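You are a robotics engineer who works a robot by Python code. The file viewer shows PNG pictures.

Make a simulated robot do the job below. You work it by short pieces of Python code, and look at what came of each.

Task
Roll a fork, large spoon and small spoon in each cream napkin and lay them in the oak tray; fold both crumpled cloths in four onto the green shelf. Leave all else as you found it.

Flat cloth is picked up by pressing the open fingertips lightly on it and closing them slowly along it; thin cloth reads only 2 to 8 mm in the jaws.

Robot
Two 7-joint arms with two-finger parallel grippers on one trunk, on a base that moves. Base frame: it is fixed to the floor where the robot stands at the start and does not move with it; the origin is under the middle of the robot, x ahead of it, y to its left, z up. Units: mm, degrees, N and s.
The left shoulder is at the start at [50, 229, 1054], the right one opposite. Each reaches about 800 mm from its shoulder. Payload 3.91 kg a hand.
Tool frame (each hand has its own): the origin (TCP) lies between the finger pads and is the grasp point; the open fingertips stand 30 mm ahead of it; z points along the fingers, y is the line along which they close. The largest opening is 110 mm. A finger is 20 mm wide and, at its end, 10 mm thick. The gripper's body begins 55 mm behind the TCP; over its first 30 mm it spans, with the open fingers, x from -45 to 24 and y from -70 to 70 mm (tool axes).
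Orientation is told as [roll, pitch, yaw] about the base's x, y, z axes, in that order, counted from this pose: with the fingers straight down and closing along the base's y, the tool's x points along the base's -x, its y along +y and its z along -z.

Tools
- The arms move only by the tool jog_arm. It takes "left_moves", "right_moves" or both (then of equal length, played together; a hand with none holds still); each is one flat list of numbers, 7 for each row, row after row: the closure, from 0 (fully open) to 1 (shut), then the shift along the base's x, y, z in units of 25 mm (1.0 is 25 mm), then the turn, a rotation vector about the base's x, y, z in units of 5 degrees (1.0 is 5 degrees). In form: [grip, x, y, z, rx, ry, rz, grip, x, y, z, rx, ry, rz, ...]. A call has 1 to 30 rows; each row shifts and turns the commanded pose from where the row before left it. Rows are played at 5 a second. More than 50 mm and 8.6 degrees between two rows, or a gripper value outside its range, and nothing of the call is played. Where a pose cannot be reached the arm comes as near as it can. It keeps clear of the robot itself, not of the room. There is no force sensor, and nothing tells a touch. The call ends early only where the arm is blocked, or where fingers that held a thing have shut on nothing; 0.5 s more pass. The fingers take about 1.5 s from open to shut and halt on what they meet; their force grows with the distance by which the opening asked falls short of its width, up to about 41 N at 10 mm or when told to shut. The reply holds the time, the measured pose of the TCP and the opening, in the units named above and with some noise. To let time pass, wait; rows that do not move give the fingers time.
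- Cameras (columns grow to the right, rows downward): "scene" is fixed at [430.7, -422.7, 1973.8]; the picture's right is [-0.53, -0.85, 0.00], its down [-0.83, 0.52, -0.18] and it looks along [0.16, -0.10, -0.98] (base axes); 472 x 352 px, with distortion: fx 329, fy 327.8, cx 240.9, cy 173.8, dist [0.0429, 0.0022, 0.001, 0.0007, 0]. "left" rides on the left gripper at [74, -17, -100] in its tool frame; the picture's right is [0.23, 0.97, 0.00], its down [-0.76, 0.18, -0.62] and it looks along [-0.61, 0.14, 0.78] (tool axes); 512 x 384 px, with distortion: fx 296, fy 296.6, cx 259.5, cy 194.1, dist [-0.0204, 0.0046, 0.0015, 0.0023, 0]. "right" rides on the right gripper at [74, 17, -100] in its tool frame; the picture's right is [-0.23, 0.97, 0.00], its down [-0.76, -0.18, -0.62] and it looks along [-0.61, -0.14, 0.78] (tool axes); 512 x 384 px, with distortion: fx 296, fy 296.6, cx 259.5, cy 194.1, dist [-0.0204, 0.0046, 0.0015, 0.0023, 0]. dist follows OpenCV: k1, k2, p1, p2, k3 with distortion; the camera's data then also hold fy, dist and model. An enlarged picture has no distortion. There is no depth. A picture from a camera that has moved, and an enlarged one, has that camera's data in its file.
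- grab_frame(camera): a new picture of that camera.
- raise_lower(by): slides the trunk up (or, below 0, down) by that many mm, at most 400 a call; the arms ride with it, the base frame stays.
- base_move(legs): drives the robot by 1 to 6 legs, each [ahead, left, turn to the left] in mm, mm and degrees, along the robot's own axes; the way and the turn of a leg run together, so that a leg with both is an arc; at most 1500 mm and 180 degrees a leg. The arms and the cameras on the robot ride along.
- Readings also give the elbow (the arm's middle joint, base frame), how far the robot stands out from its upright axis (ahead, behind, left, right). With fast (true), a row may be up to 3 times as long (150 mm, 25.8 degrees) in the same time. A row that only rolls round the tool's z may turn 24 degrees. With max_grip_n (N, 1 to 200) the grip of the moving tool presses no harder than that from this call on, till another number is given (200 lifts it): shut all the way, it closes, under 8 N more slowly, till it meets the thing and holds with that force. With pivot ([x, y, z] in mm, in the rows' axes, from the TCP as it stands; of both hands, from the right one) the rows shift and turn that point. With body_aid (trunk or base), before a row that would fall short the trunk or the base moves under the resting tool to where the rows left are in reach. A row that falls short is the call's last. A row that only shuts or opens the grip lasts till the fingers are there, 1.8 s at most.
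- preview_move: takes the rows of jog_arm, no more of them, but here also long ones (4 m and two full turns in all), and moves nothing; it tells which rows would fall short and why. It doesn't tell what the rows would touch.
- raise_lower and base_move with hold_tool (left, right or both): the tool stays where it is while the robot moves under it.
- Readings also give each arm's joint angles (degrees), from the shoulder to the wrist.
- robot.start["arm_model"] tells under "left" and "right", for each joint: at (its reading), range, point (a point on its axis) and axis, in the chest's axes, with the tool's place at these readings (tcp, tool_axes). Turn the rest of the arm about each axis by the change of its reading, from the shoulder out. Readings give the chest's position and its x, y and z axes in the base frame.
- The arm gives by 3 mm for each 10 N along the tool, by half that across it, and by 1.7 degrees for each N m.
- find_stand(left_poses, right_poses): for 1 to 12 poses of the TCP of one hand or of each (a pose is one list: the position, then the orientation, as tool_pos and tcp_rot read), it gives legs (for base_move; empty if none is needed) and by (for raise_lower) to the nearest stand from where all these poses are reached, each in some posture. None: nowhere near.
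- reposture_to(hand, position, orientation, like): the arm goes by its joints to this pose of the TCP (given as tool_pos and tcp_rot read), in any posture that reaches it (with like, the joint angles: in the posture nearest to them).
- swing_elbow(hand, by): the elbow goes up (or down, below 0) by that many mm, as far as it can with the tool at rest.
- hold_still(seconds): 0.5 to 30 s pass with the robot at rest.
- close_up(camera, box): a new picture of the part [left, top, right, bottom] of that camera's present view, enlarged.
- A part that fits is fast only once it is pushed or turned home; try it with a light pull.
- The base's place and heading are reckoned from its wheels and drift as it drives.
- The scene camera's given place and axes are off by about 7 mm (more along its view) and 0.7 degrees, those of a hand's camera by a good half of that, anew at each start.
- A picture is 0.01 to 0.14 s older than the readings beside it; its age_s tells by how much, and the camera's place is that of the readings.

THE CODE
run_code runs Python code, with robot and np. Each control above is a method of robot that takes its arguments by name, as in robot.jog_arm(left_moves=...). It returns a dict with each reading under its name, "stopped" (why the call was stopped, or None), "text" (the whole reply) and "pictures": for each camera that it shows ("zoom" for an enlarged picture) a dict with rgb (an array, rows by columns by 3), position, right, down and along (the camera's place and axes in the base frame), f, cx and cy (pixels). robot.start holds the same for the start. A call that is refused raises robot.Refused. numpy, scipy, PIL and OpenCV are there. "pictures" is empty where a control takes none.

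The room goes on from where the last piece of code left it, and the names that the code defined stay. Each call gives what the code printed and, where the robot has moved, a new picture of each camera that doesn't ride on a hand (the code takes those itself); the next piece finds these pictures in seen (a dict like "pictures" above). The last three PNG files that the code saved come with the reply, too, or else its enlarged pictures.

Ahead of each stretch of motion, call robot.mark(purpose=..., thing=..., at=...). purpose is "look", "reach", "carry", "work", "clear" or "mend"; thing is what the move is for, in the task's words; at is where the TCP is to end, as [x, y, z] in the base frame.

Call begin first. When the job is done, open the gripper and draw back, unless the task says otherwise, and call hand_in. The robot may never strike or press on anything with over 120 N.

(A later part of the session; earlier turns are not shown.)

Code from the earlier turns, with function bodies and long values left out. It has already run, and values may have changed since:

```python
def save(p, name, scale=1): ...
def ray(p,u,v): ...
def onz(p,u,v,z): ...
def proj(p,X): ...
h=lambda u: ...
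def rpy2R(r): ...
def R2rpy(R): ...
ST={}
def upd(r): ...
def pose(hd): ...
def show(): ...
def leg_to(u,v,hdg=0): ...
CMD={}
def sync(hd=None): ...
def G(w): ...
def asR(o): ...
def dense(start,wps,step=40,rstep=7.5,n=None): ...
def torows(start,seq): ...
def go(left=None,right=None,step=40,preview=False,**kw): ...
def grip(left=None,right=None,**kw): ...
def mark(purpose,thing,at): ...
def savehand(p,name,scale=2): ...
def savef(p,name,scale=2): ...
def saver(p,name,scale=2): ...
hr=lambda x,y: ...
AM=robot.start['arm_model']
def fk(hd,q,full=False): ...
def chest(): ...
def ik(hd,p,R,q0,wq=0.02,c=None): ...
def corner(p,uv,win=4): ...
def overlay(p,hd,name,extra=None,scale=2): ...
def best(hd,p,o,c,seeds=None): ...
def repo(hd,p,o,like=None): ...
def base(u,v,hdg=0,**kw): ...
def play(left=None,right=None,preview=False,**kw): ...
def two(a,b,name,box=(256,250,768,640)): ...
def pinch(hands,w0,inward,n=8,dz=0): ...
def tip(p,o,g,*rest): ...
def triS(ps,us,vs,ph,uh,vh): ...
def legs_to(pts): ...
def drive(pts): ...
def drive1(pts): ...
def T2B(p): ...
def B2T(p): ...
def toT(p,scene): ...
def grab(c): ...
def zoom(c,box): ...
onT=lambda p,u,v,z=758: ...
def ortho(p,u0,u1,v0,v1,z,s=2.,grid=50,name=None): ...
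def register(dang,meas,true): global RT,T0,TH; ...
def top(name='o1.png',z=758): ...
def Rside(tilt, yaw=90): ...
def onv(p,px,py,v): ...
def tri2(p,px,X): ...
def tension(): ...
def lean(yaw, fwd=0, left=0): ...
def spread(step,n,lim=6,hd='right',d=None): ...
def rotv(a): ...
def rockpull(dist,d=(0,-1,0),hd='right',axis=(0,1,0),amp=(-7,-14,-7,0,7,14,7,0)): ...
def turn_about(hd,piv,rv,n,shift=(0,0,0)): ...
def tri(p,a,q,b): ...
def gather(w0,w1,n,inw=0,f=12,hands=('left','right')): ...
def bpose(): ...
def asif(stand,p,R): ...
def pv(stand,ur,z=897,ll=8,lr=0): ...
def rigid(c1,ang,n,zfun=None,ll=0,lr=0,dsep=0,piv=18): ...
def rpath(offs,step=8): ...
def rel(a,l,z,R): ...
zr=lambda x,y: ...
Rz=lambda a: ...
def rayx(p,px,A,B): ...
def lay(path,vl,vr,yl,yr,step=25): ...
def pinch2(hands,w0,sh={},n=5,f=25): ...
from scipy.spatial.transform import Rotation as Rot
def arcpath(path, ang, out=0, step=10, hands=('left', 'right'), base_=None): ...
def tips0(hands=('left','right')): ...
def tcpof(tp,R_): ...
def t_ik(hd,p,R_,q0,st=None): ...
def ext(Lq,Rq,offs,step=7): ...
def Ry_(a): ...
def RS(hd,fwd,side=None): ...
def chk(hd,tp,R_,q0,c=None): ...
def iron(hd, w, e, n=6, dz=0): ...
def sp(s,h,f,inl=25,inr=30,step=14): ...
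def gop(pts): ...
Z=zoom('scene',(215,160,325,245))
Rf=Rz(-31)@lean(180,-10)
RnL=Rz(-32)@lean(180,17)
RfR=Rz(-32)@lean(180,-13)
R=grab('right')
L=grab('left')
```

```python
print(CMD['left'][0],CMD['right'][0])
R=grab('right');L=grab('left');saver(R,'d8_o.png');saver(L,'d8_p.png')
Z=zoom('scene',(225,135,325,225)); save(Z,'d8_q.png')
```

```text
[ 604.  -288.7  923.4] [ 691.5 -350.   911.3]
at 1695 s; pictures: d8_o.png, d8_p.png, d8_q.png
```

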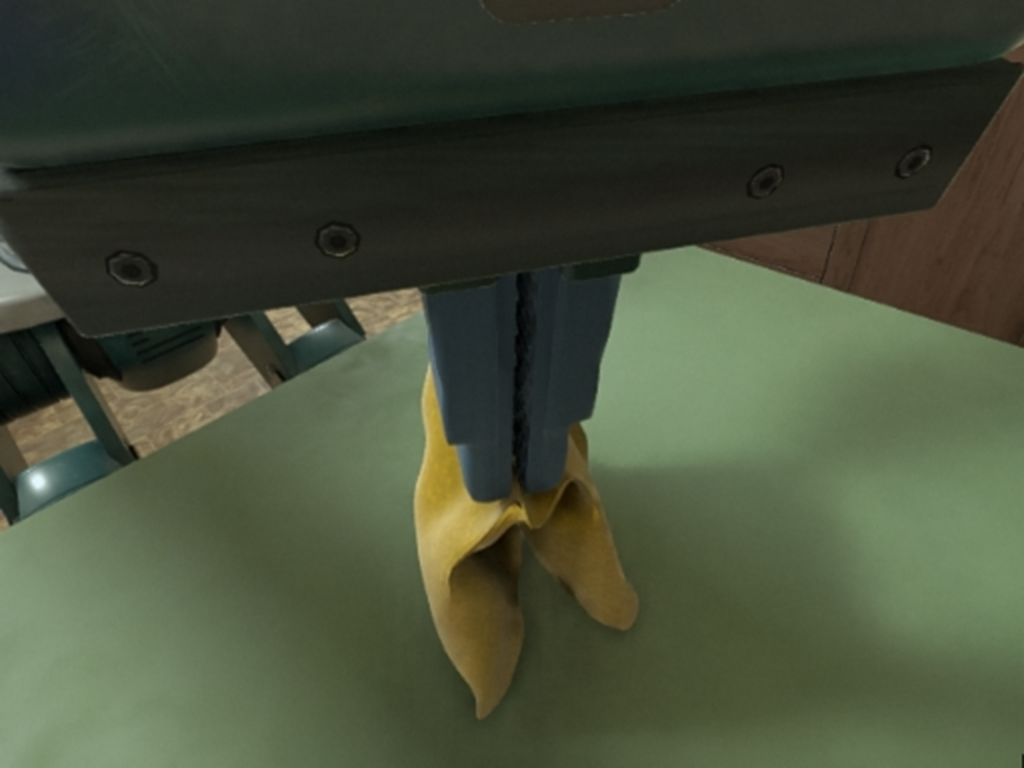

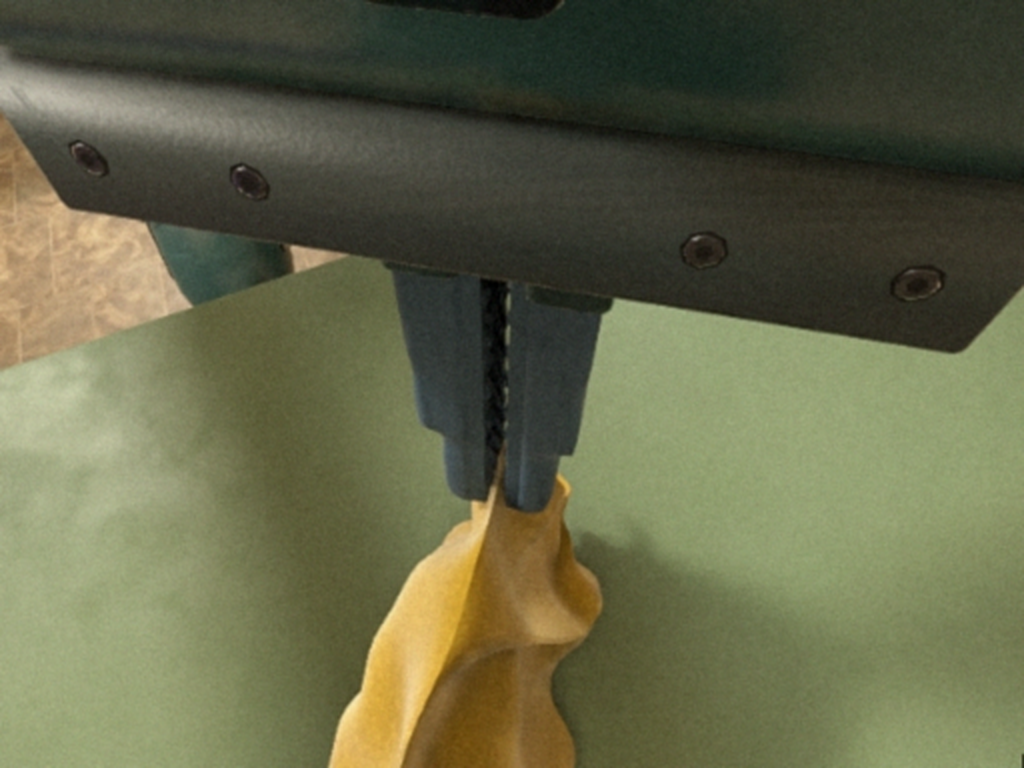

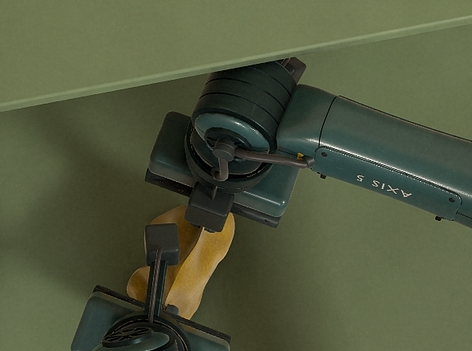

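```python
def pairpose(c,ang,f=0,sep=94,ln=(17,-13),dz=1.5):
    dr=np.array([np.cos(np.radians(ang)),np.sin(np.radians(ang)),0]);c=np.array(c,float)
    Q=Rot.from_rotvec(dr*np.radians(f)).as_matrix()
    Rl=Q@Rz(ang)@lean(180,ln[0]);Rr=Q@Rz(ang)@lean(180,ln[1])
    return (c-dr*sep/2,Rl),(c+dr*sep/2+[0,0,dz],Rr)
def gopair(pts,step=20,**kw):
    W=[pairpose(*p) for p in pts]
    return go(left=[tip(w[0][0],w[0][1],1.0,step) for w in W],right=[tip(w[1][0],w[1][1],1.0,step) for w in W],**kw)
print(pairpose((0,0,0),-90,30)[0][1][:,2])
gopair([((645,-317,876),-33),((605,-295,878),-55),((590,-270,895),-78),((590,-255,930),-90,5)],step=18)
print(tension())
R=grab('right');L=grab('left');saver(R,'d8_r.png');saver(L,'d8_s.png')
```

```text
[ 0.5 -0.3 -0.8]
NOTE ["left joints allow a turn about the tool's z of: [150.0, -210.0]", "right joints allow a turn about the tool's z of: [50.0, -350.0]"]
left at [ 586.9 -199.4  958.5] [-5.1 17.2 88.5] w 3.0 err [-0.6 -0.2 -0.1] 0.3
right at [ 587.4 -308.6  960.5] [ -5.1 -13.2  91.4] w 2.3 err [-0.1  0.1 -0.1] 0.3
0.30656009574948184
at 1698 s; pictures: scene, d8_r.png, d8_s.png
```

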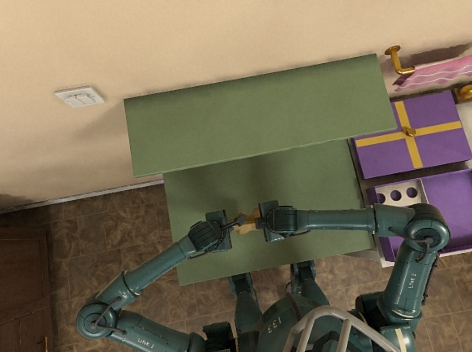

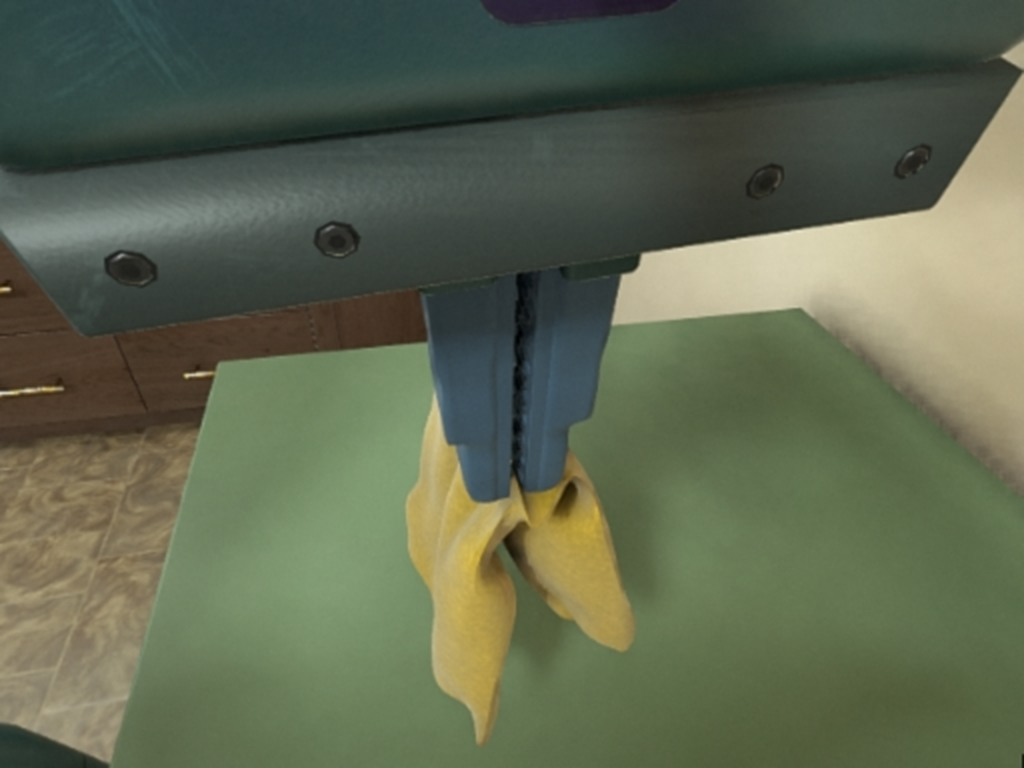

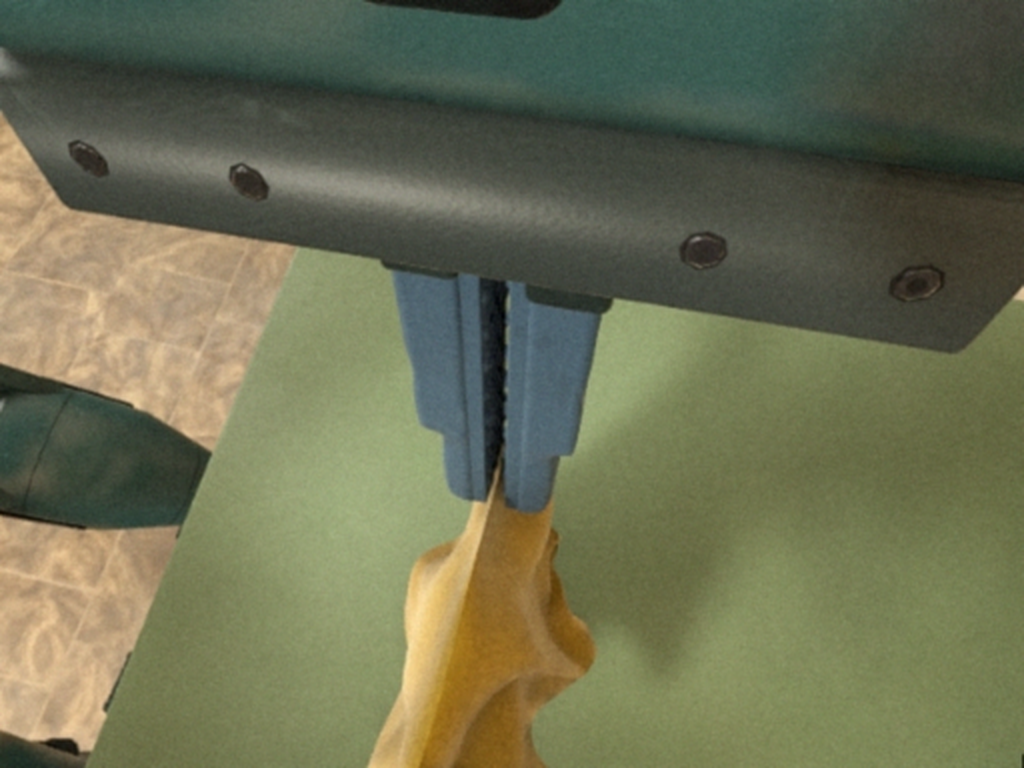

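```python
show()
```

```text
left [ 586.9 -199.4  958.5] [-5.1 17.2 88.5] w 3.0 q [115.8, 53.0, -101.5, 122.2, -69.8, 72.1, -23.6] elb [ 440.4  126.9 1134. ]
right [ 587.4 -308.6  960.5] [ -5.1 -13.2  91.4] w 2.3 q [128.6, 15.2, -113.1, 107.5, -58.5, 56.8, 168.9] elb [ 498.5 -629.9 1232.9]
base [ 209.2 -337.3] 0.1 chest z 1049.5 t 1697.8 stopped None out [430.0, 300.0, 530.0, 360.0]
at 1698 s; pictures: none, as the robot has not moved
```

```python
S=grab('scene');L=grab('left');R=grab('right')
save(S,'e1_s.png') if True else None
two(L,R,'e1_h.png')
```

```text
at 1698 s; pictures: e1_s.png, e1_h.png
```

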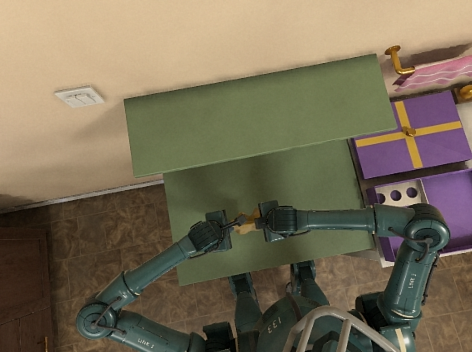

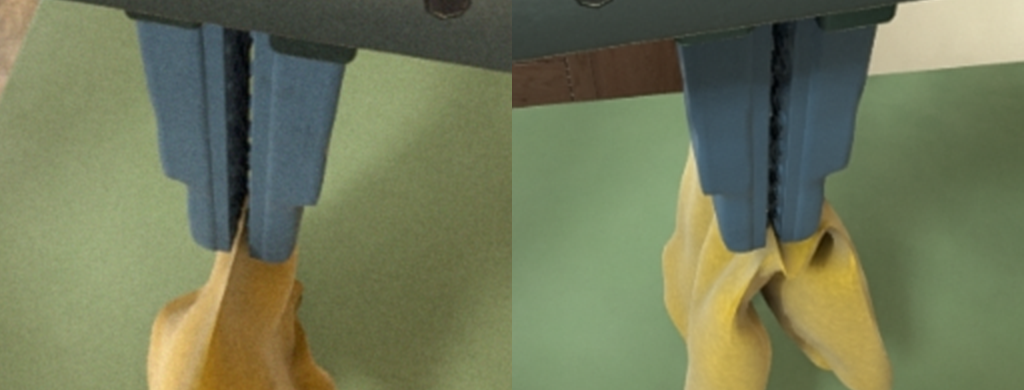

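```python
cc,C=chest(); print(cc,C)
c2=cc+[0,0,225]
ql=ST['left_joint angles'];qr=ST['right_joint angles']
for p in [((590,-255,1155),-90,5),((610,-255,1260),-90,20),((680,-255,1330),-90,35),((800,-255,1335),-90,45),((925,-255,1320),-90,45),((880,-255,1270),-90,45),((790,-255,1200),-90,45)]:
    a,b=pairpose(*p)
    ql=chk('left',a[0],a[1],ql,c2); qr=chk('right',b[0],b[1],qr,c2)
print(AM['left']['range'],AM['right']['range'])
for z in (1170,1190,1210):
    print(z,[onT(S,*q,z).round() for q in [(133,177),(395,131),(124,99),(375,53)]])
```

```text
[ 206.1 -337.7 1049.5] [[ 1.  0.  0.]
 [-0.  1. -0.]
 [ 0.  0.  1.]]
left [ 590. -208. 1155.] [ 116.   53. -102.  122.  -70.   72.  -23.] err 0.0 elb [ 440.  127. 1359.]
right [ 590.  -302.  1156.5] [ 129.   15. -113.  107.  -58.   57.  169.] err 0.0 elb [ 498. -629. 1459.]
left [ 610. -208. 1260.] [127.  53. -95. 120. -70.  77. -23.] err 0.0 elb [ 420.  126. 1396.]
right [ 610.  -302.  1261.5] [ 141.   16. -109.  106.  -60.   62.  170.] err 0.0 elb [ 451. -637. 1506.]
left [ 680. -208. 1330.] [130.  49. -93. 110. -79.  74. -30.] err 0.0 elb [ 426.  111. 1414.]
right [ 680.  -302.  1331.5] [ 145.   15. -110.   96.  -68.   61.  164.] err 0.0 elb [ 438. -628. 1519.]
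left [ 800. -208. 1335.] [123.  41. -97.  93. -89.  62. -40.] err 0.0 elb [ 465.   79. 1406.]
right [ 800.  -302.  1336.5] [ 136.    9. -116.   79.  -78.   53.  155.] err 0.0 elb [ 477. -598. 1491.]
left [ 925. -208. 1320.] [112.  24. -94.  57. -84.  59. -62.] err 0.0 elb [ 526.   -0. 1384.]
right [ 925.  -302.  1321.5] [ 118.   -5. -111.   35.  -72.   56.  126.] err 0.0 elb [ 532. -519. 1410.]
left [ 880. -208. 1270.] [112.  34. -98.  78. -92.  54. -48.] err 0.0 elb [ 506.   49. 1370.]
right [ 880.  -302.  1271.5] [ 123.    4. -118.   63.  -81.   48.  147.] err 0.0 elb [ 523. -571. 1434.]
left [ 790. -208. 1200.] [ 109.   47. -100.  107. -109.   53.  -27.] err 0.0 elb [ 471.  104. 1344.]
right [ 790.  -302.  1201.5] [ 107.   17.  -97.   94. -116.   65.  171.] err 0.0 elb [ 546. -637. 1361.]
[[-66.0, 170.0], [-23.0, 147.0], [-147.0, 147.0], [2.0, 144.0], [-164.0, 164.0], [-115.0, 115.0], [-172.0, 172.0]] [[-66.0, 170.0], [-23.0, 147.0], [-147.0, 147.0], [2.0, 144.0], [-164.0, 164.0], [-115.0, 115.0], [-172.0, 172.0]]
1170 [array([ 754.,    1., 1170.]), array([ 747., -665., 1170.]), array([ 963.,   -4., 1170.]), array([ 965., -671., 1170.])]
1190 [array([ 750.,   -5., 1190.]), array([ 742., -655., 1190.]), array([ 953.,  -10., 1190.]), array([ 955., -660., 1190.])]
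1210 [array([ 745.,  -11., 1210.]), array([ 738., -644., 1210.]), array([ 943.,  -15., 1210.]), array([ 945., -650., 1210.])]
at 1698 s; pictures: none, as the robot has not moved
```

```python
mark('carry','folded yellow cloth to the green shelf',(790,-255,1220))
r=upd(robot.raise_lower(by=225)); print(r['text'][:300])
for hd in ('left','right'):
    p,R_,g=CMD[hd]; CMD[hd]=(p+[0,0,225],R_,g); print(hd,pose(hd)[0]-CMD[hd][0])
sync()
gopair([((605,-255,1250),-90,18),((650,-255,1330),-90,35)],step=28)
show()
S=grab('scene');L=grab('left');R=grab('right')
saver(L,'e2_l.png');saver(R,'e2_r.png');save(S,'e2_s.png',2)
```

```text
time_s: 1701.7
left_tool_pos: [450.5, -439.5, 1182.4]
left_tcp_rot: [-5.0, 17.2, 61.2]
left_gripper_width: 3.0
left_joint angles: [116.7, 52.9, -102.9, 122.3, -69.6, 71.2, -23.7]
left_elbow: [469.0, -81.9, 1363.0]
right_tool_pos: [400.4, -536.6, 1184.9]
right_tcp_rot: [-5.1, -13.2, 64.1]
right_gripp
left [-0.3 -0.3 -1.2]
right [-0.1 -0.  -0.7]
NOTE ["left joints allow a turn about the tool's z of: [140.0, -200.0]", "right joints allow a turn about the tool's z of: [20.0, -340.0]"]
left at [ 633.1 -199.1 1353.5] [-36.3  13.5  80. ] w 3.0 err [-0.4  0.2 -0. ] 0.4
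right at [ 632.3 -308.8 1356.1] [-35.8 -10.9  97.4] w 2.3 err [-1.  -0.1  0.7] 0.3
left [ 633.1 -199.1 1353.5] [-36.3  13.5  80. ] w 3.0 q [132.0, 50.9, -92.4, 116.0, -77.6, 75.6, -26.1] elb [ 413.5  119.8 1415. ]
right [ 632.3 -308.8 1356.1] [-35.8 -10.9  97.4] w 2.3 q [147.3, 16.2, -108.6, 101.8, -68.3, 61.6, 168.8] elb [ 425.6 -634.9 1526. ]
base [ 209.1 -337.2] 0.1 chest z 1274.6 t 1704.2 stopped None out [450.0, 300.0, 520.0, 360.0]
at 1704 s; pictures: scene, e2_l.png, e2_r.png, e2_s.png
```

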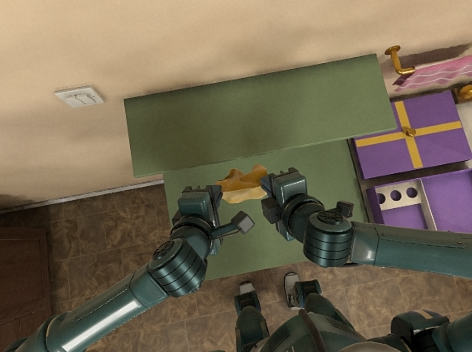

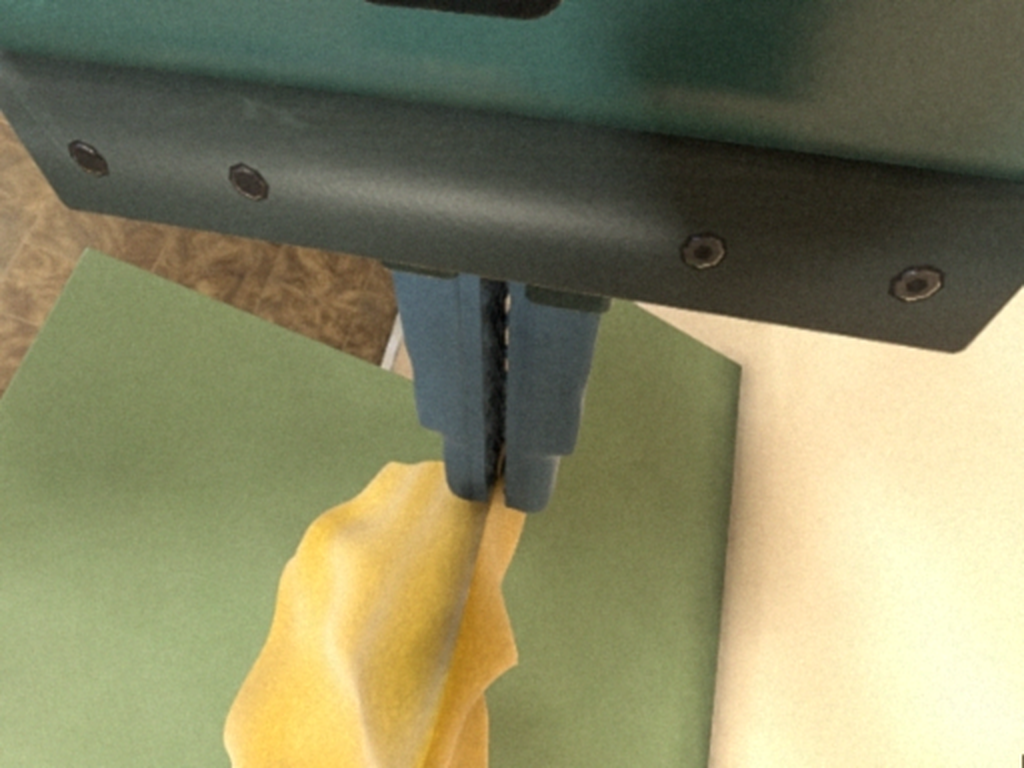

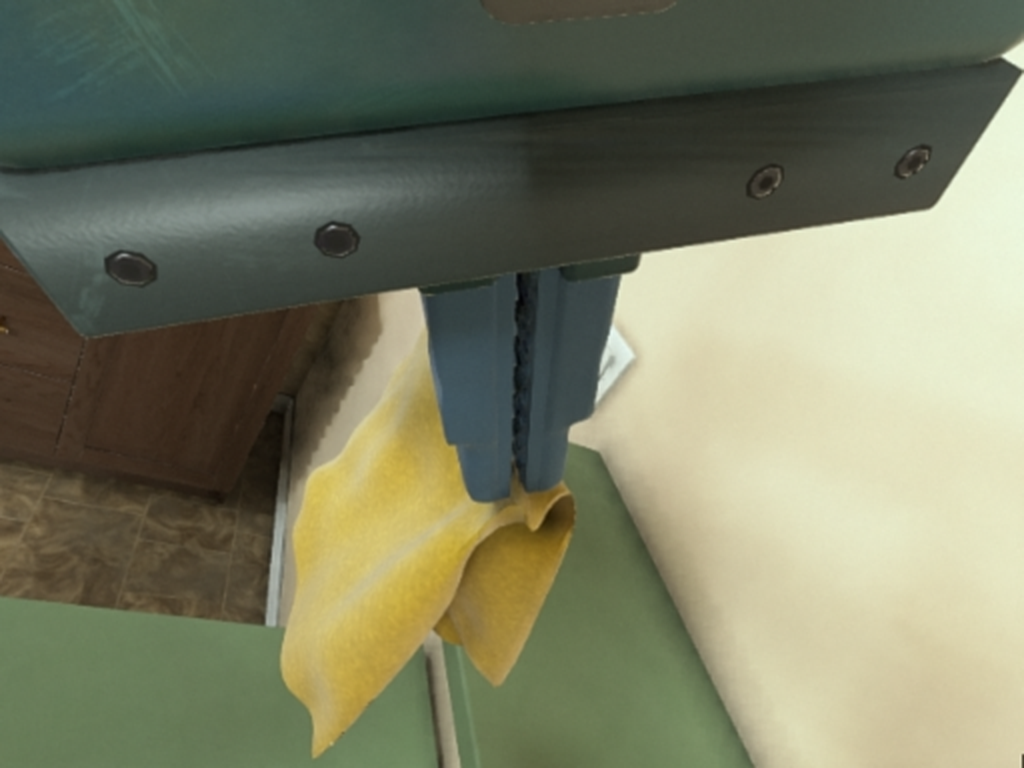

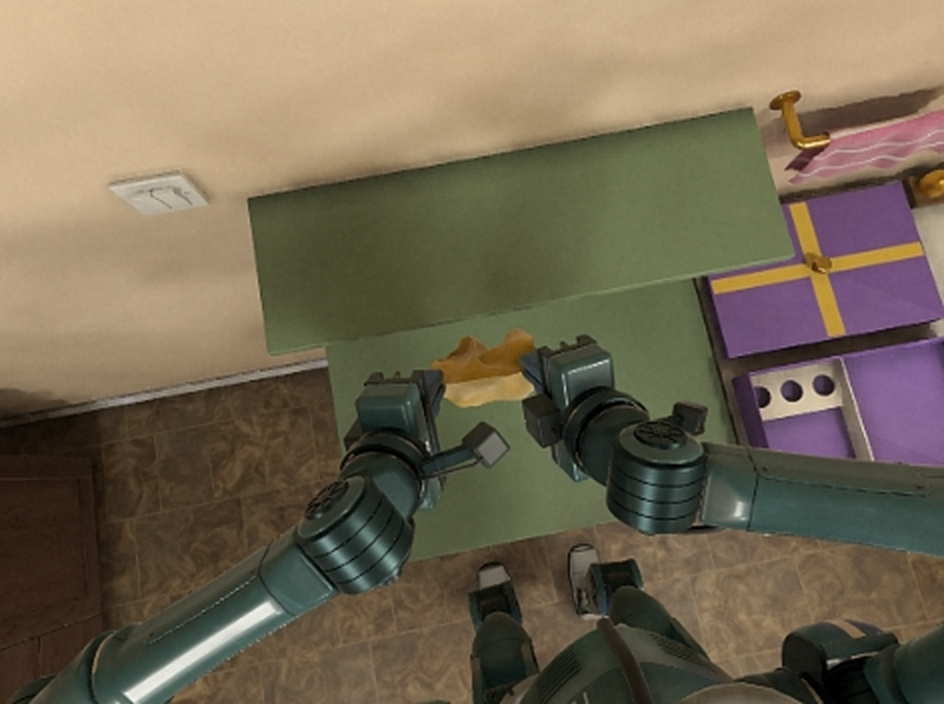

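```python
print(hr(741,366))
print(tri(L,hr(741,366),S,(124,99)),tri(R,hr(600,452),S,(124,99)),tri(L,hr(741,366),R,hr(600,452)))
for z in (1170,1180,1190,1200):
    print(z,'L',[onT(L,*hr(*q),z).round() for q in [(741,366),(711,760),(640,303)]],'R',[onT(R,*hr(*q),z).round() for q in [(600,452),(750,765),(462,650),(478,765)]])
print(L['position'],R['position'])
Z=zoom('scene',(180,140,300,230)); save(Z,'e2_z.png',2)
```

```text
(140.75, 200.25)
(array([ 988.,   11., 1118.]), np.float64(0.7)) (array([ 976.,    4., 1142.]), np.float64(1.2)) (array([ 954.,  -12., 1151.]), np.float64(8.6))
1170 L [array([ 926.,  -27., 1170.]), array([ 928., -299., 1170.]), array([ 817.,  -22., 1170.])] R [array([ 934.,  -37., 1170.]), array([ 927., -308., 1170.]), array([ 739., -251., 1170.]), array([ 737., -305., 1170.])]
1180 L [array([ 914.,  -34., 1180.]), array([ 916., -297., 1180.]), array([ 809.,  -29., 1180.])] R [array([ 919.,  -53., 1180.]), array([ 912., -312., 1180.]), array([ 732., -257., 1180.]), array([ 730., -309., 1180.])]
1190 L [array([ 902.,  -41., 1190.]), array([ 904., -295., 1190.]), array([ 801.,  -37., 1190.])] R [array([ 904.,  -68., 1190.]), array([ 898., -316., 1190.]), array([ 725., -264., 1190.]), array([ 723., -313., 1190.])]
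1200 L [array([ 890.,  -49., 1200.]), array([ 892., -293., 1200.]), array([ 792.,  -44., 1200.])] R [array([ 889.,  -83., 1200.]), array([ 883., -320., 1200.]), array([ 719., -270., 1200.]), array([ 716., -317., 1200.])]
[ 580.3 -239.5 1459.3] [ 571.5 -403.9 1411.8]
at 1706 s; pictures: e2_z.png
```

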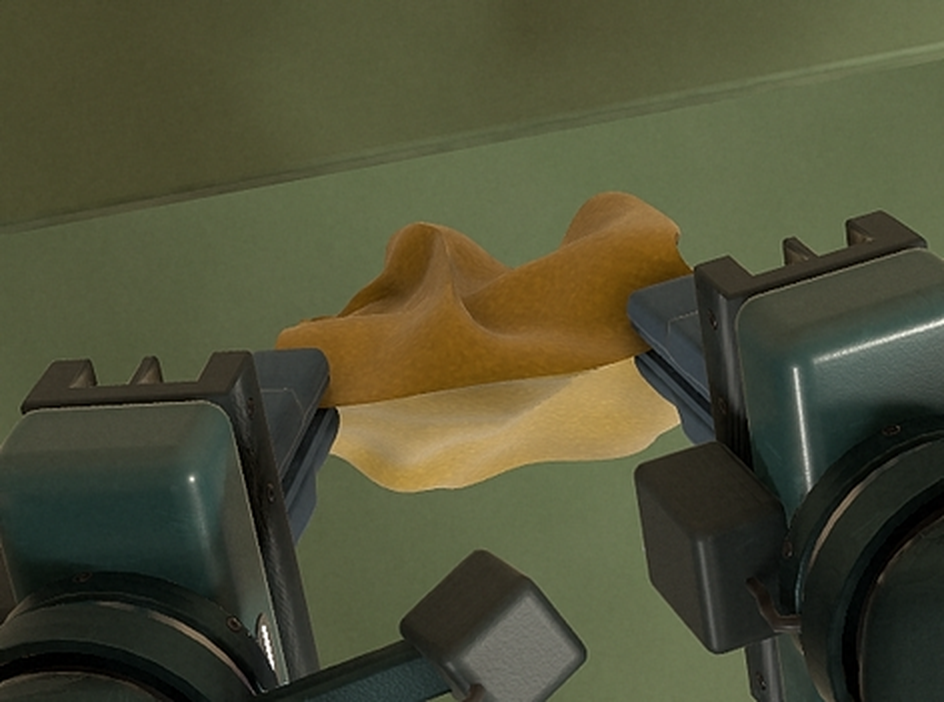

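```python
L0,R0=L,R
gopair([((790,-255,1315),-90,46),((905,-255,1290),-90,52)],step=30)
show()
S=grab('scene');L=grab('left');R=grab('right')
saver(L,'e3_l.png');saver(R,'e3_r.png');Z=zoom('scene',(150,50,330,185)); save(Z,'e3_z.png',2)
```

```text
NOTE ["left joints allow a turn about the tool's z of: [120.0, -220.0]", "right joints allow a turn about the tool's z of: [20.0, -320.0]"]
left at [ 882.3 -199.2 1307.7] [-53.3  10.1  76.3] w 3.0 err [-0.1  0.   0. ] 0.3
right at [ 881.7 -309.3 1309.5] [-52.8  -8.3 100.4] w 2.3 err [-0.3 -0.6  0. ] 0.3
left [ 882.3 -199.2 1307.7] [-53.3  10.1  76.3] w 3.0 q [112.0, 33.0, -98.9, 76.1, -96.6, 48.2, -48.0] elb [ 508.    43.9 1374.1]
right [ 881.7 -309.3 1309.5] [-52.8  -8.3 100.4] w 2.3 q [122.6, 2.9, -119.3, 61.1, -86.2, 43.0, 149.6] elb [ 523.1 -564.1 1434. ]
base [ 209.1 -337.2] 0.1 chest z 1275.1 t 1708.8 stopped None out [710.0, 300.0, 450.0, 300.0]
at 1711 s; pictures: scene, e3_l.png, e3_r.png, e3_z.png
```

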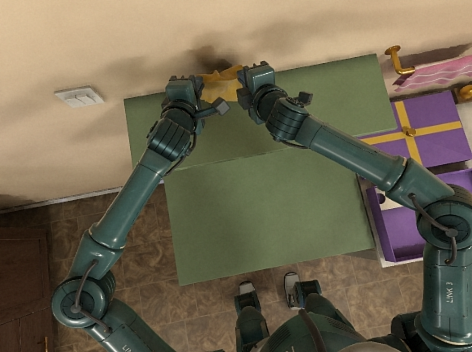

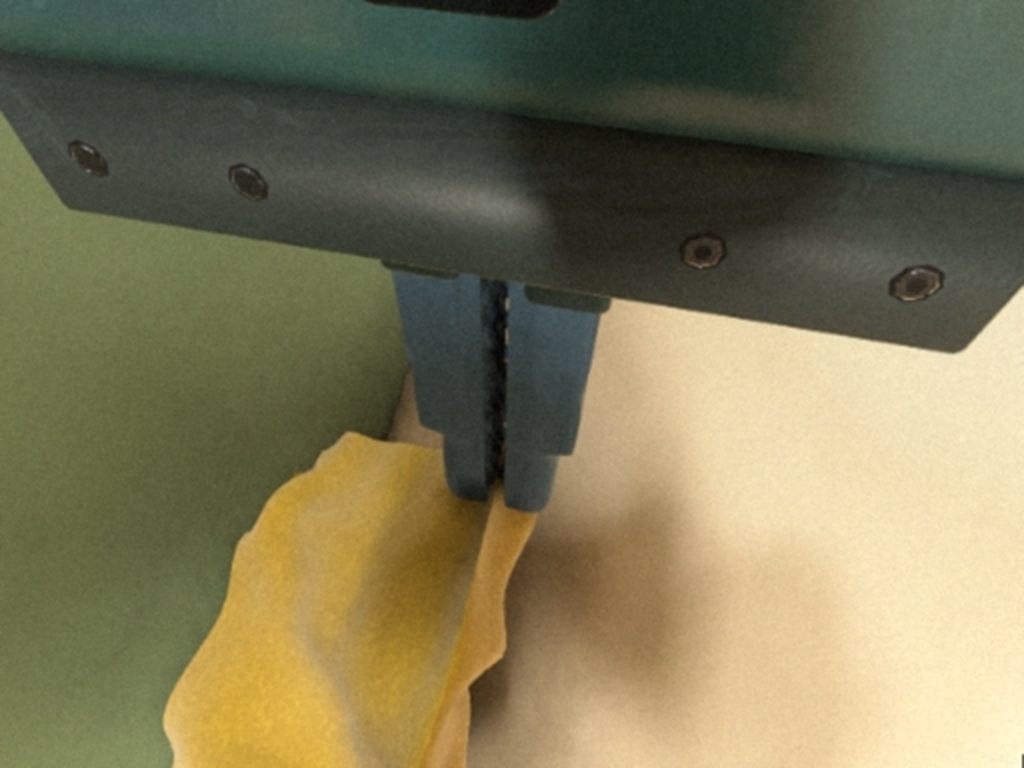

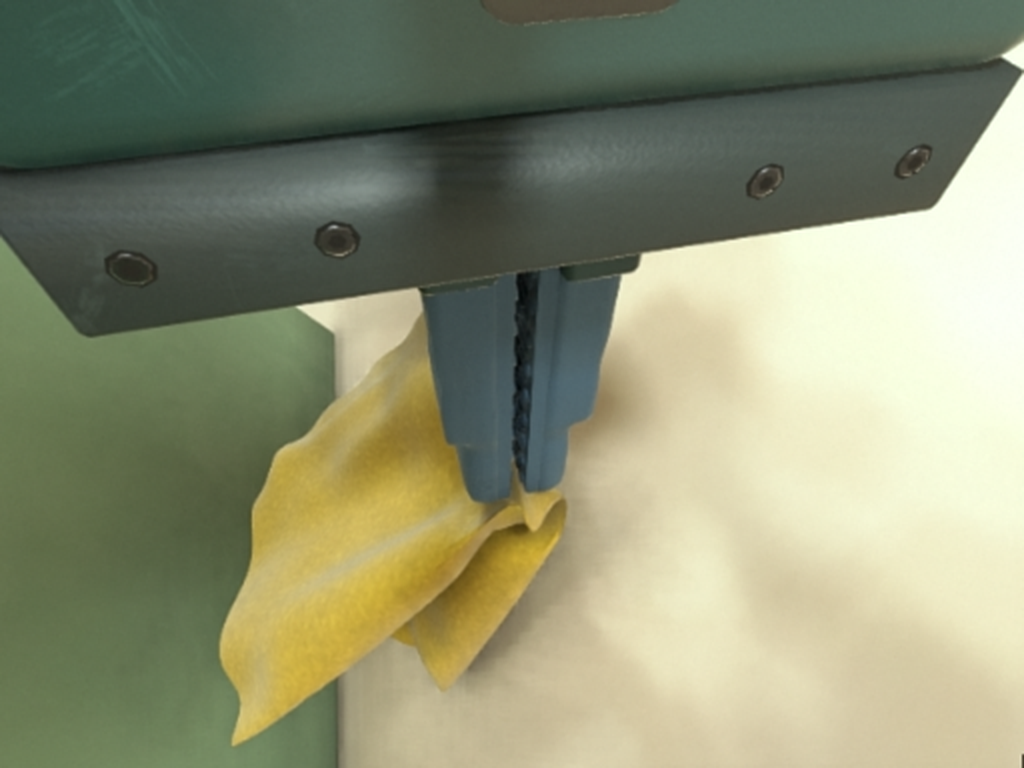

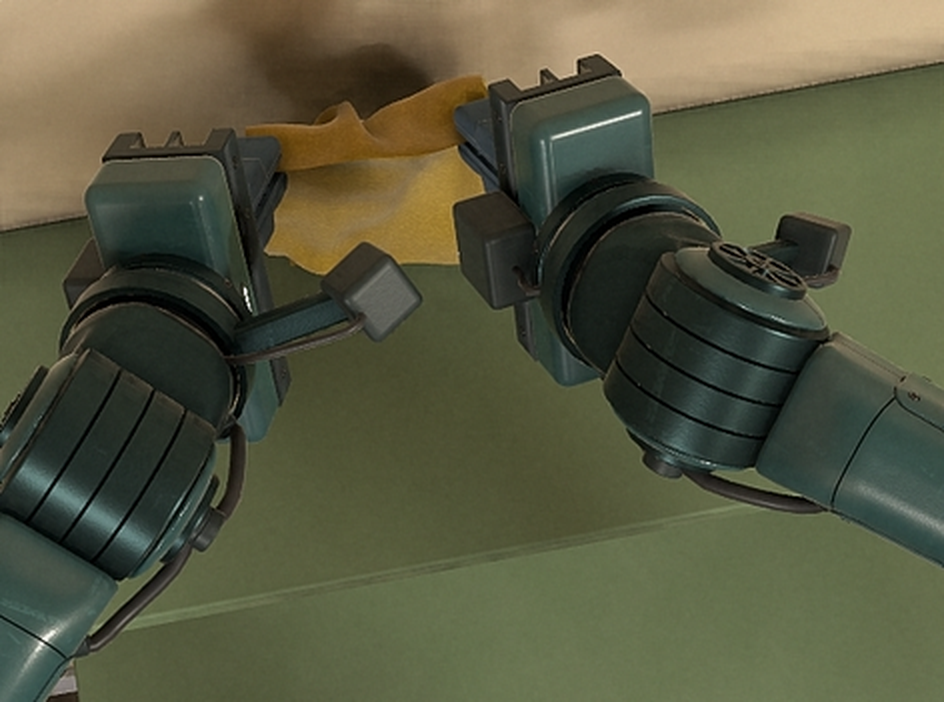

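```python
print('corner R0/R',tri(R0,hr(600,452),R,hr(335,334)),'L0/R',tri(L0,hr(741,366),R,hr(335,334)))
for z in (1130,1140,1150,1160,1170):
    print(z,'R',[onT(R,*hr(*q),z).round() for q in [(335,334),(338,700),(339,765)]],'L',[onT(L,*hr(*q),z).round() for q in [(408,372),(387,437)]],
      'R0',[onT(R0,*hr(*q),z).round()[0] for q in [(600,452),(750,765)]],'L0',[onT(L0,*hr(*q),z).round()[0] for q in [(741,366),(711,760)]])
# cloth corner front-right: R (233,744); scene zoom (?), back corner R(444,690)
for z in (1160,1170,1180,1190):
    print(z,onT(R,*hr(233,744),z).round(),onT(R,*hr(444,690),z).round(),onT(R,*hr(222,650),z).round(),onT(L,*hr(165,715),z).round(),onT(L,*hr(350,433),z).round(),[onT(Z,x/2,y/2,z).round() for x,y in [(318,275),(455,264),(268,252)]])
```

```text
corner R0/R (array([ 976.,    6., 1143.]), np.float64(2.1)) L0/R (array([ 970.,   -1., 1141.]), np.float64(13.2))
1130 R [array([ 988.,   34., 1130.]), array([ 986., -271., 1130.]), array([ 986., -298., 1130.])] L [array([ 978., -131., 1130.]), array([ 977., -170., 1130.])] R0 [np.float64(994.0), np.float64(986.0)] L0 [np.float64(974.0), np.float64(976.0)]
1140 R [array([ 980.,   14., 1140.]), array([ 978., -277., 1140.]), array([ 978., -303., 1140.])] L [array([ 972., -135., 1140.]), array([ 971., -172., 1140.])] R0 [np.float64(979.0), np.float64(971.0)] L0 [np.float64(962.0), np.float64(964.0)]
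1150 R [array([ 971.,   -7., 1150.]), array([ 969., -283., 1150.]), array([ 970., -308., 1150.])] L [array([ 965., -139., 1150.]), array([ 964., -175., 1150.])] R0 [np.float64(964.0), np.float64(957.0)] L0 [np.float64(950.0), np.float64(952.0)]
1160 R [array([ 963.,  -27., 1160.]), array([ 961., -290., 1160.]), array([ 961., -313., 1160.])] L [array([ 958., -143., 1160.]), array([ 957., -178., 1160.])] R0 [np.float64(949.0), np.float64(942.0)] L0 [np.float64(938.0), np.float64(940.0)]
1170 R [array([ 954.,  -48., 1170.]), array([ 953., -296., 1170.]), array([ 953., -318., 1170.])] L [array([ 951., -147., 1170.]), array([ 950., -180., 1170.])] R0 [np.float64(934.0), np.float64(927.0)] L0 [np.float64(926.0), np.float64(928.0)]
1160 [ 919. -311. 1160.] [1023. -274. 1160.] [ 911. -282. 1160.] [ 902. -299. 1160.] [ 938. -183. 1160.] [array([ 914., -220., 1160.]), array([ 907., -289., 1160.]), array([ 931., -198., 1160.])]
1170 [ 913. -316. 1170.] [1012. -281. 1170.] [ 905. -288. 1170.] [ 898. -296. 1170.] [ 932. -185. 1170.] [array([ 910., -221., 1170.]), array([ 903., -289., 1170.]), array([ 927., -198., 1170.])]
1180 [ 907. -321. 1180.] [1000. -288. 1180.] [ 900. -295. 1180.] [ 894. -294. 1180.] [ 926. -188. 1180.] [array([ 906., -221., 1180.]), array([ 898., -288., 1180.]), array([ 922., -199., 1180.])]
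1190 [ 901. -326. 1190.] [ 988. -295. 1190.] [ 894. -302. 1190.] [ 889. -291. 1190.] [ 920. -190. 1190.] [array([ 901., -221., 1190.]), array([ 894., -287., 1190.]), array([ 918., -199., 1190.])]
at 1711 s; pictures: none, as the robot has not moved
```

```python
gopair([((926,-255,1272),-90,52),((922,-255,1250),-90,52),((893,-255,1230),-90,51),((860,-255,1206),-90,50),((828,-255,1181),-90,49),((808,-255,1166),-90,48)],step=14)
S=grab('scene');L=grab('left');R=grab('right')
saver(L,'e4_l.png');saver(R,'e4_r.png');Z=zoom('scene',(170,70,310,175)); save(Z,'e4_z.png',2)
```

```text
NOTE ["left joints allow a turn about the tool's z of: [170.0, -250.0]", "right joints allow a turn about the tool's z of: [30.0, -360.0]"]
left at [ 786.3 -199.4 1185.2] [-49.5  11.2  77.2] w 3.0 err [-0.4 -0.2  0. ] 0.2
right at [ 785.8 -309.1 1188.1] [-49.1  -9.1  99.6] w 2.3 err [-0.5 -0.4  1. ] 0.6
at 1714 s; pictures: scene, e4_l.png, e4_r.png, e4_z.png
```

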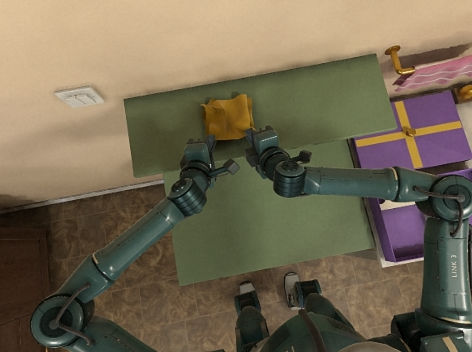

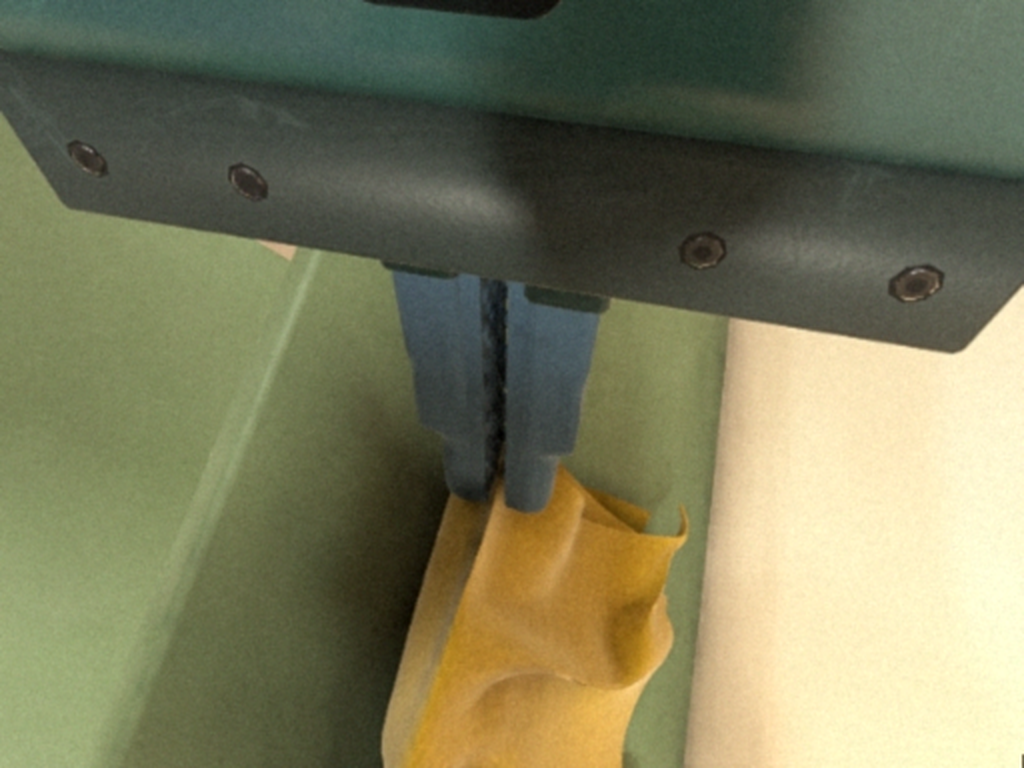

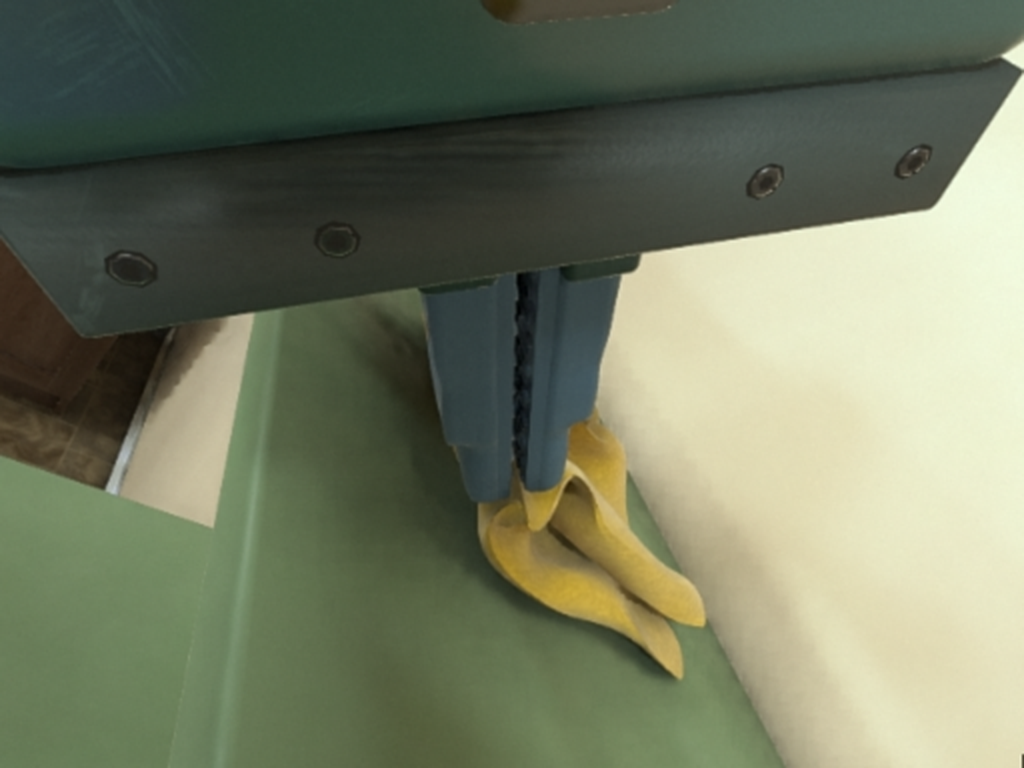

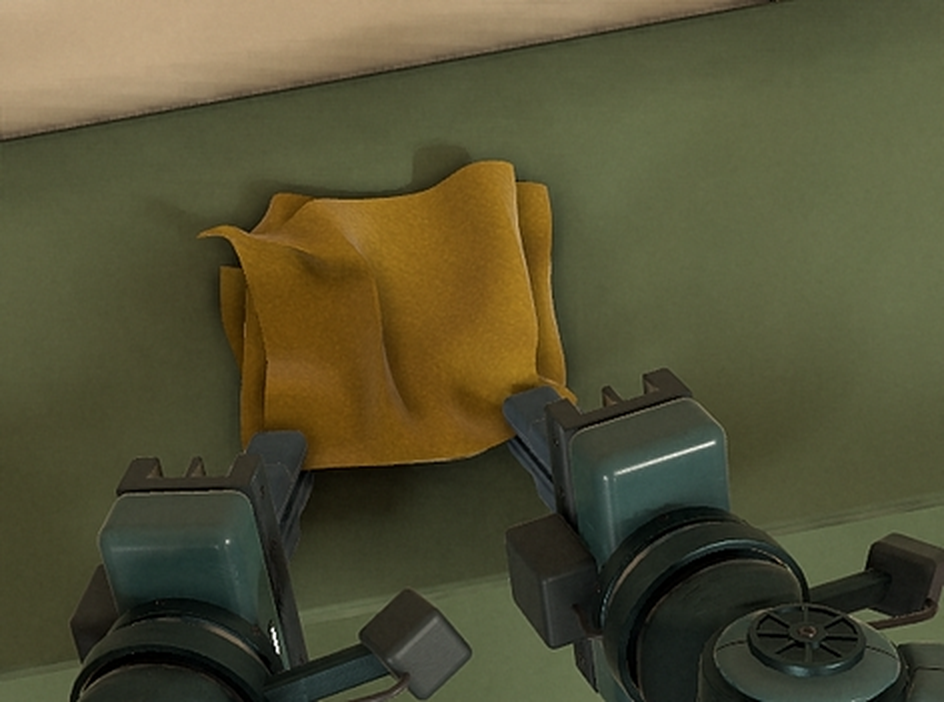

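```python
gopair([((797,-255,1160),-90,48),((790,-255,1156),-90,48)],step=7)
S=grab('scene');L=grab('left');R=grab('right')
saver(L,'e5_l.png');saver(R,'e5_r.png');Z=zoom('scene',(170,70,310,175)); save(Z,'e5_z.png',2)
```

```text
NOTE ["left joints allow a turn about the tool's z of: [180.0, -250.0]", "right joints allow a turn about the tool's z of: [30.0, -360.0]"]
left at [ 767.7 -199.3 1176.1] [-49.5  11.1  77.1] w 3.0 err [-1.  -0.   0.9] 0.3
right at [ 768.  -309.2 1178. ] [-49.1  -9.1  99.6] w 2.3 err [-0.3 -0.5  0.9] 0.6
at 1716 s; pictures: scene, e5_l.png, e5_r.png, e5_z.png
```

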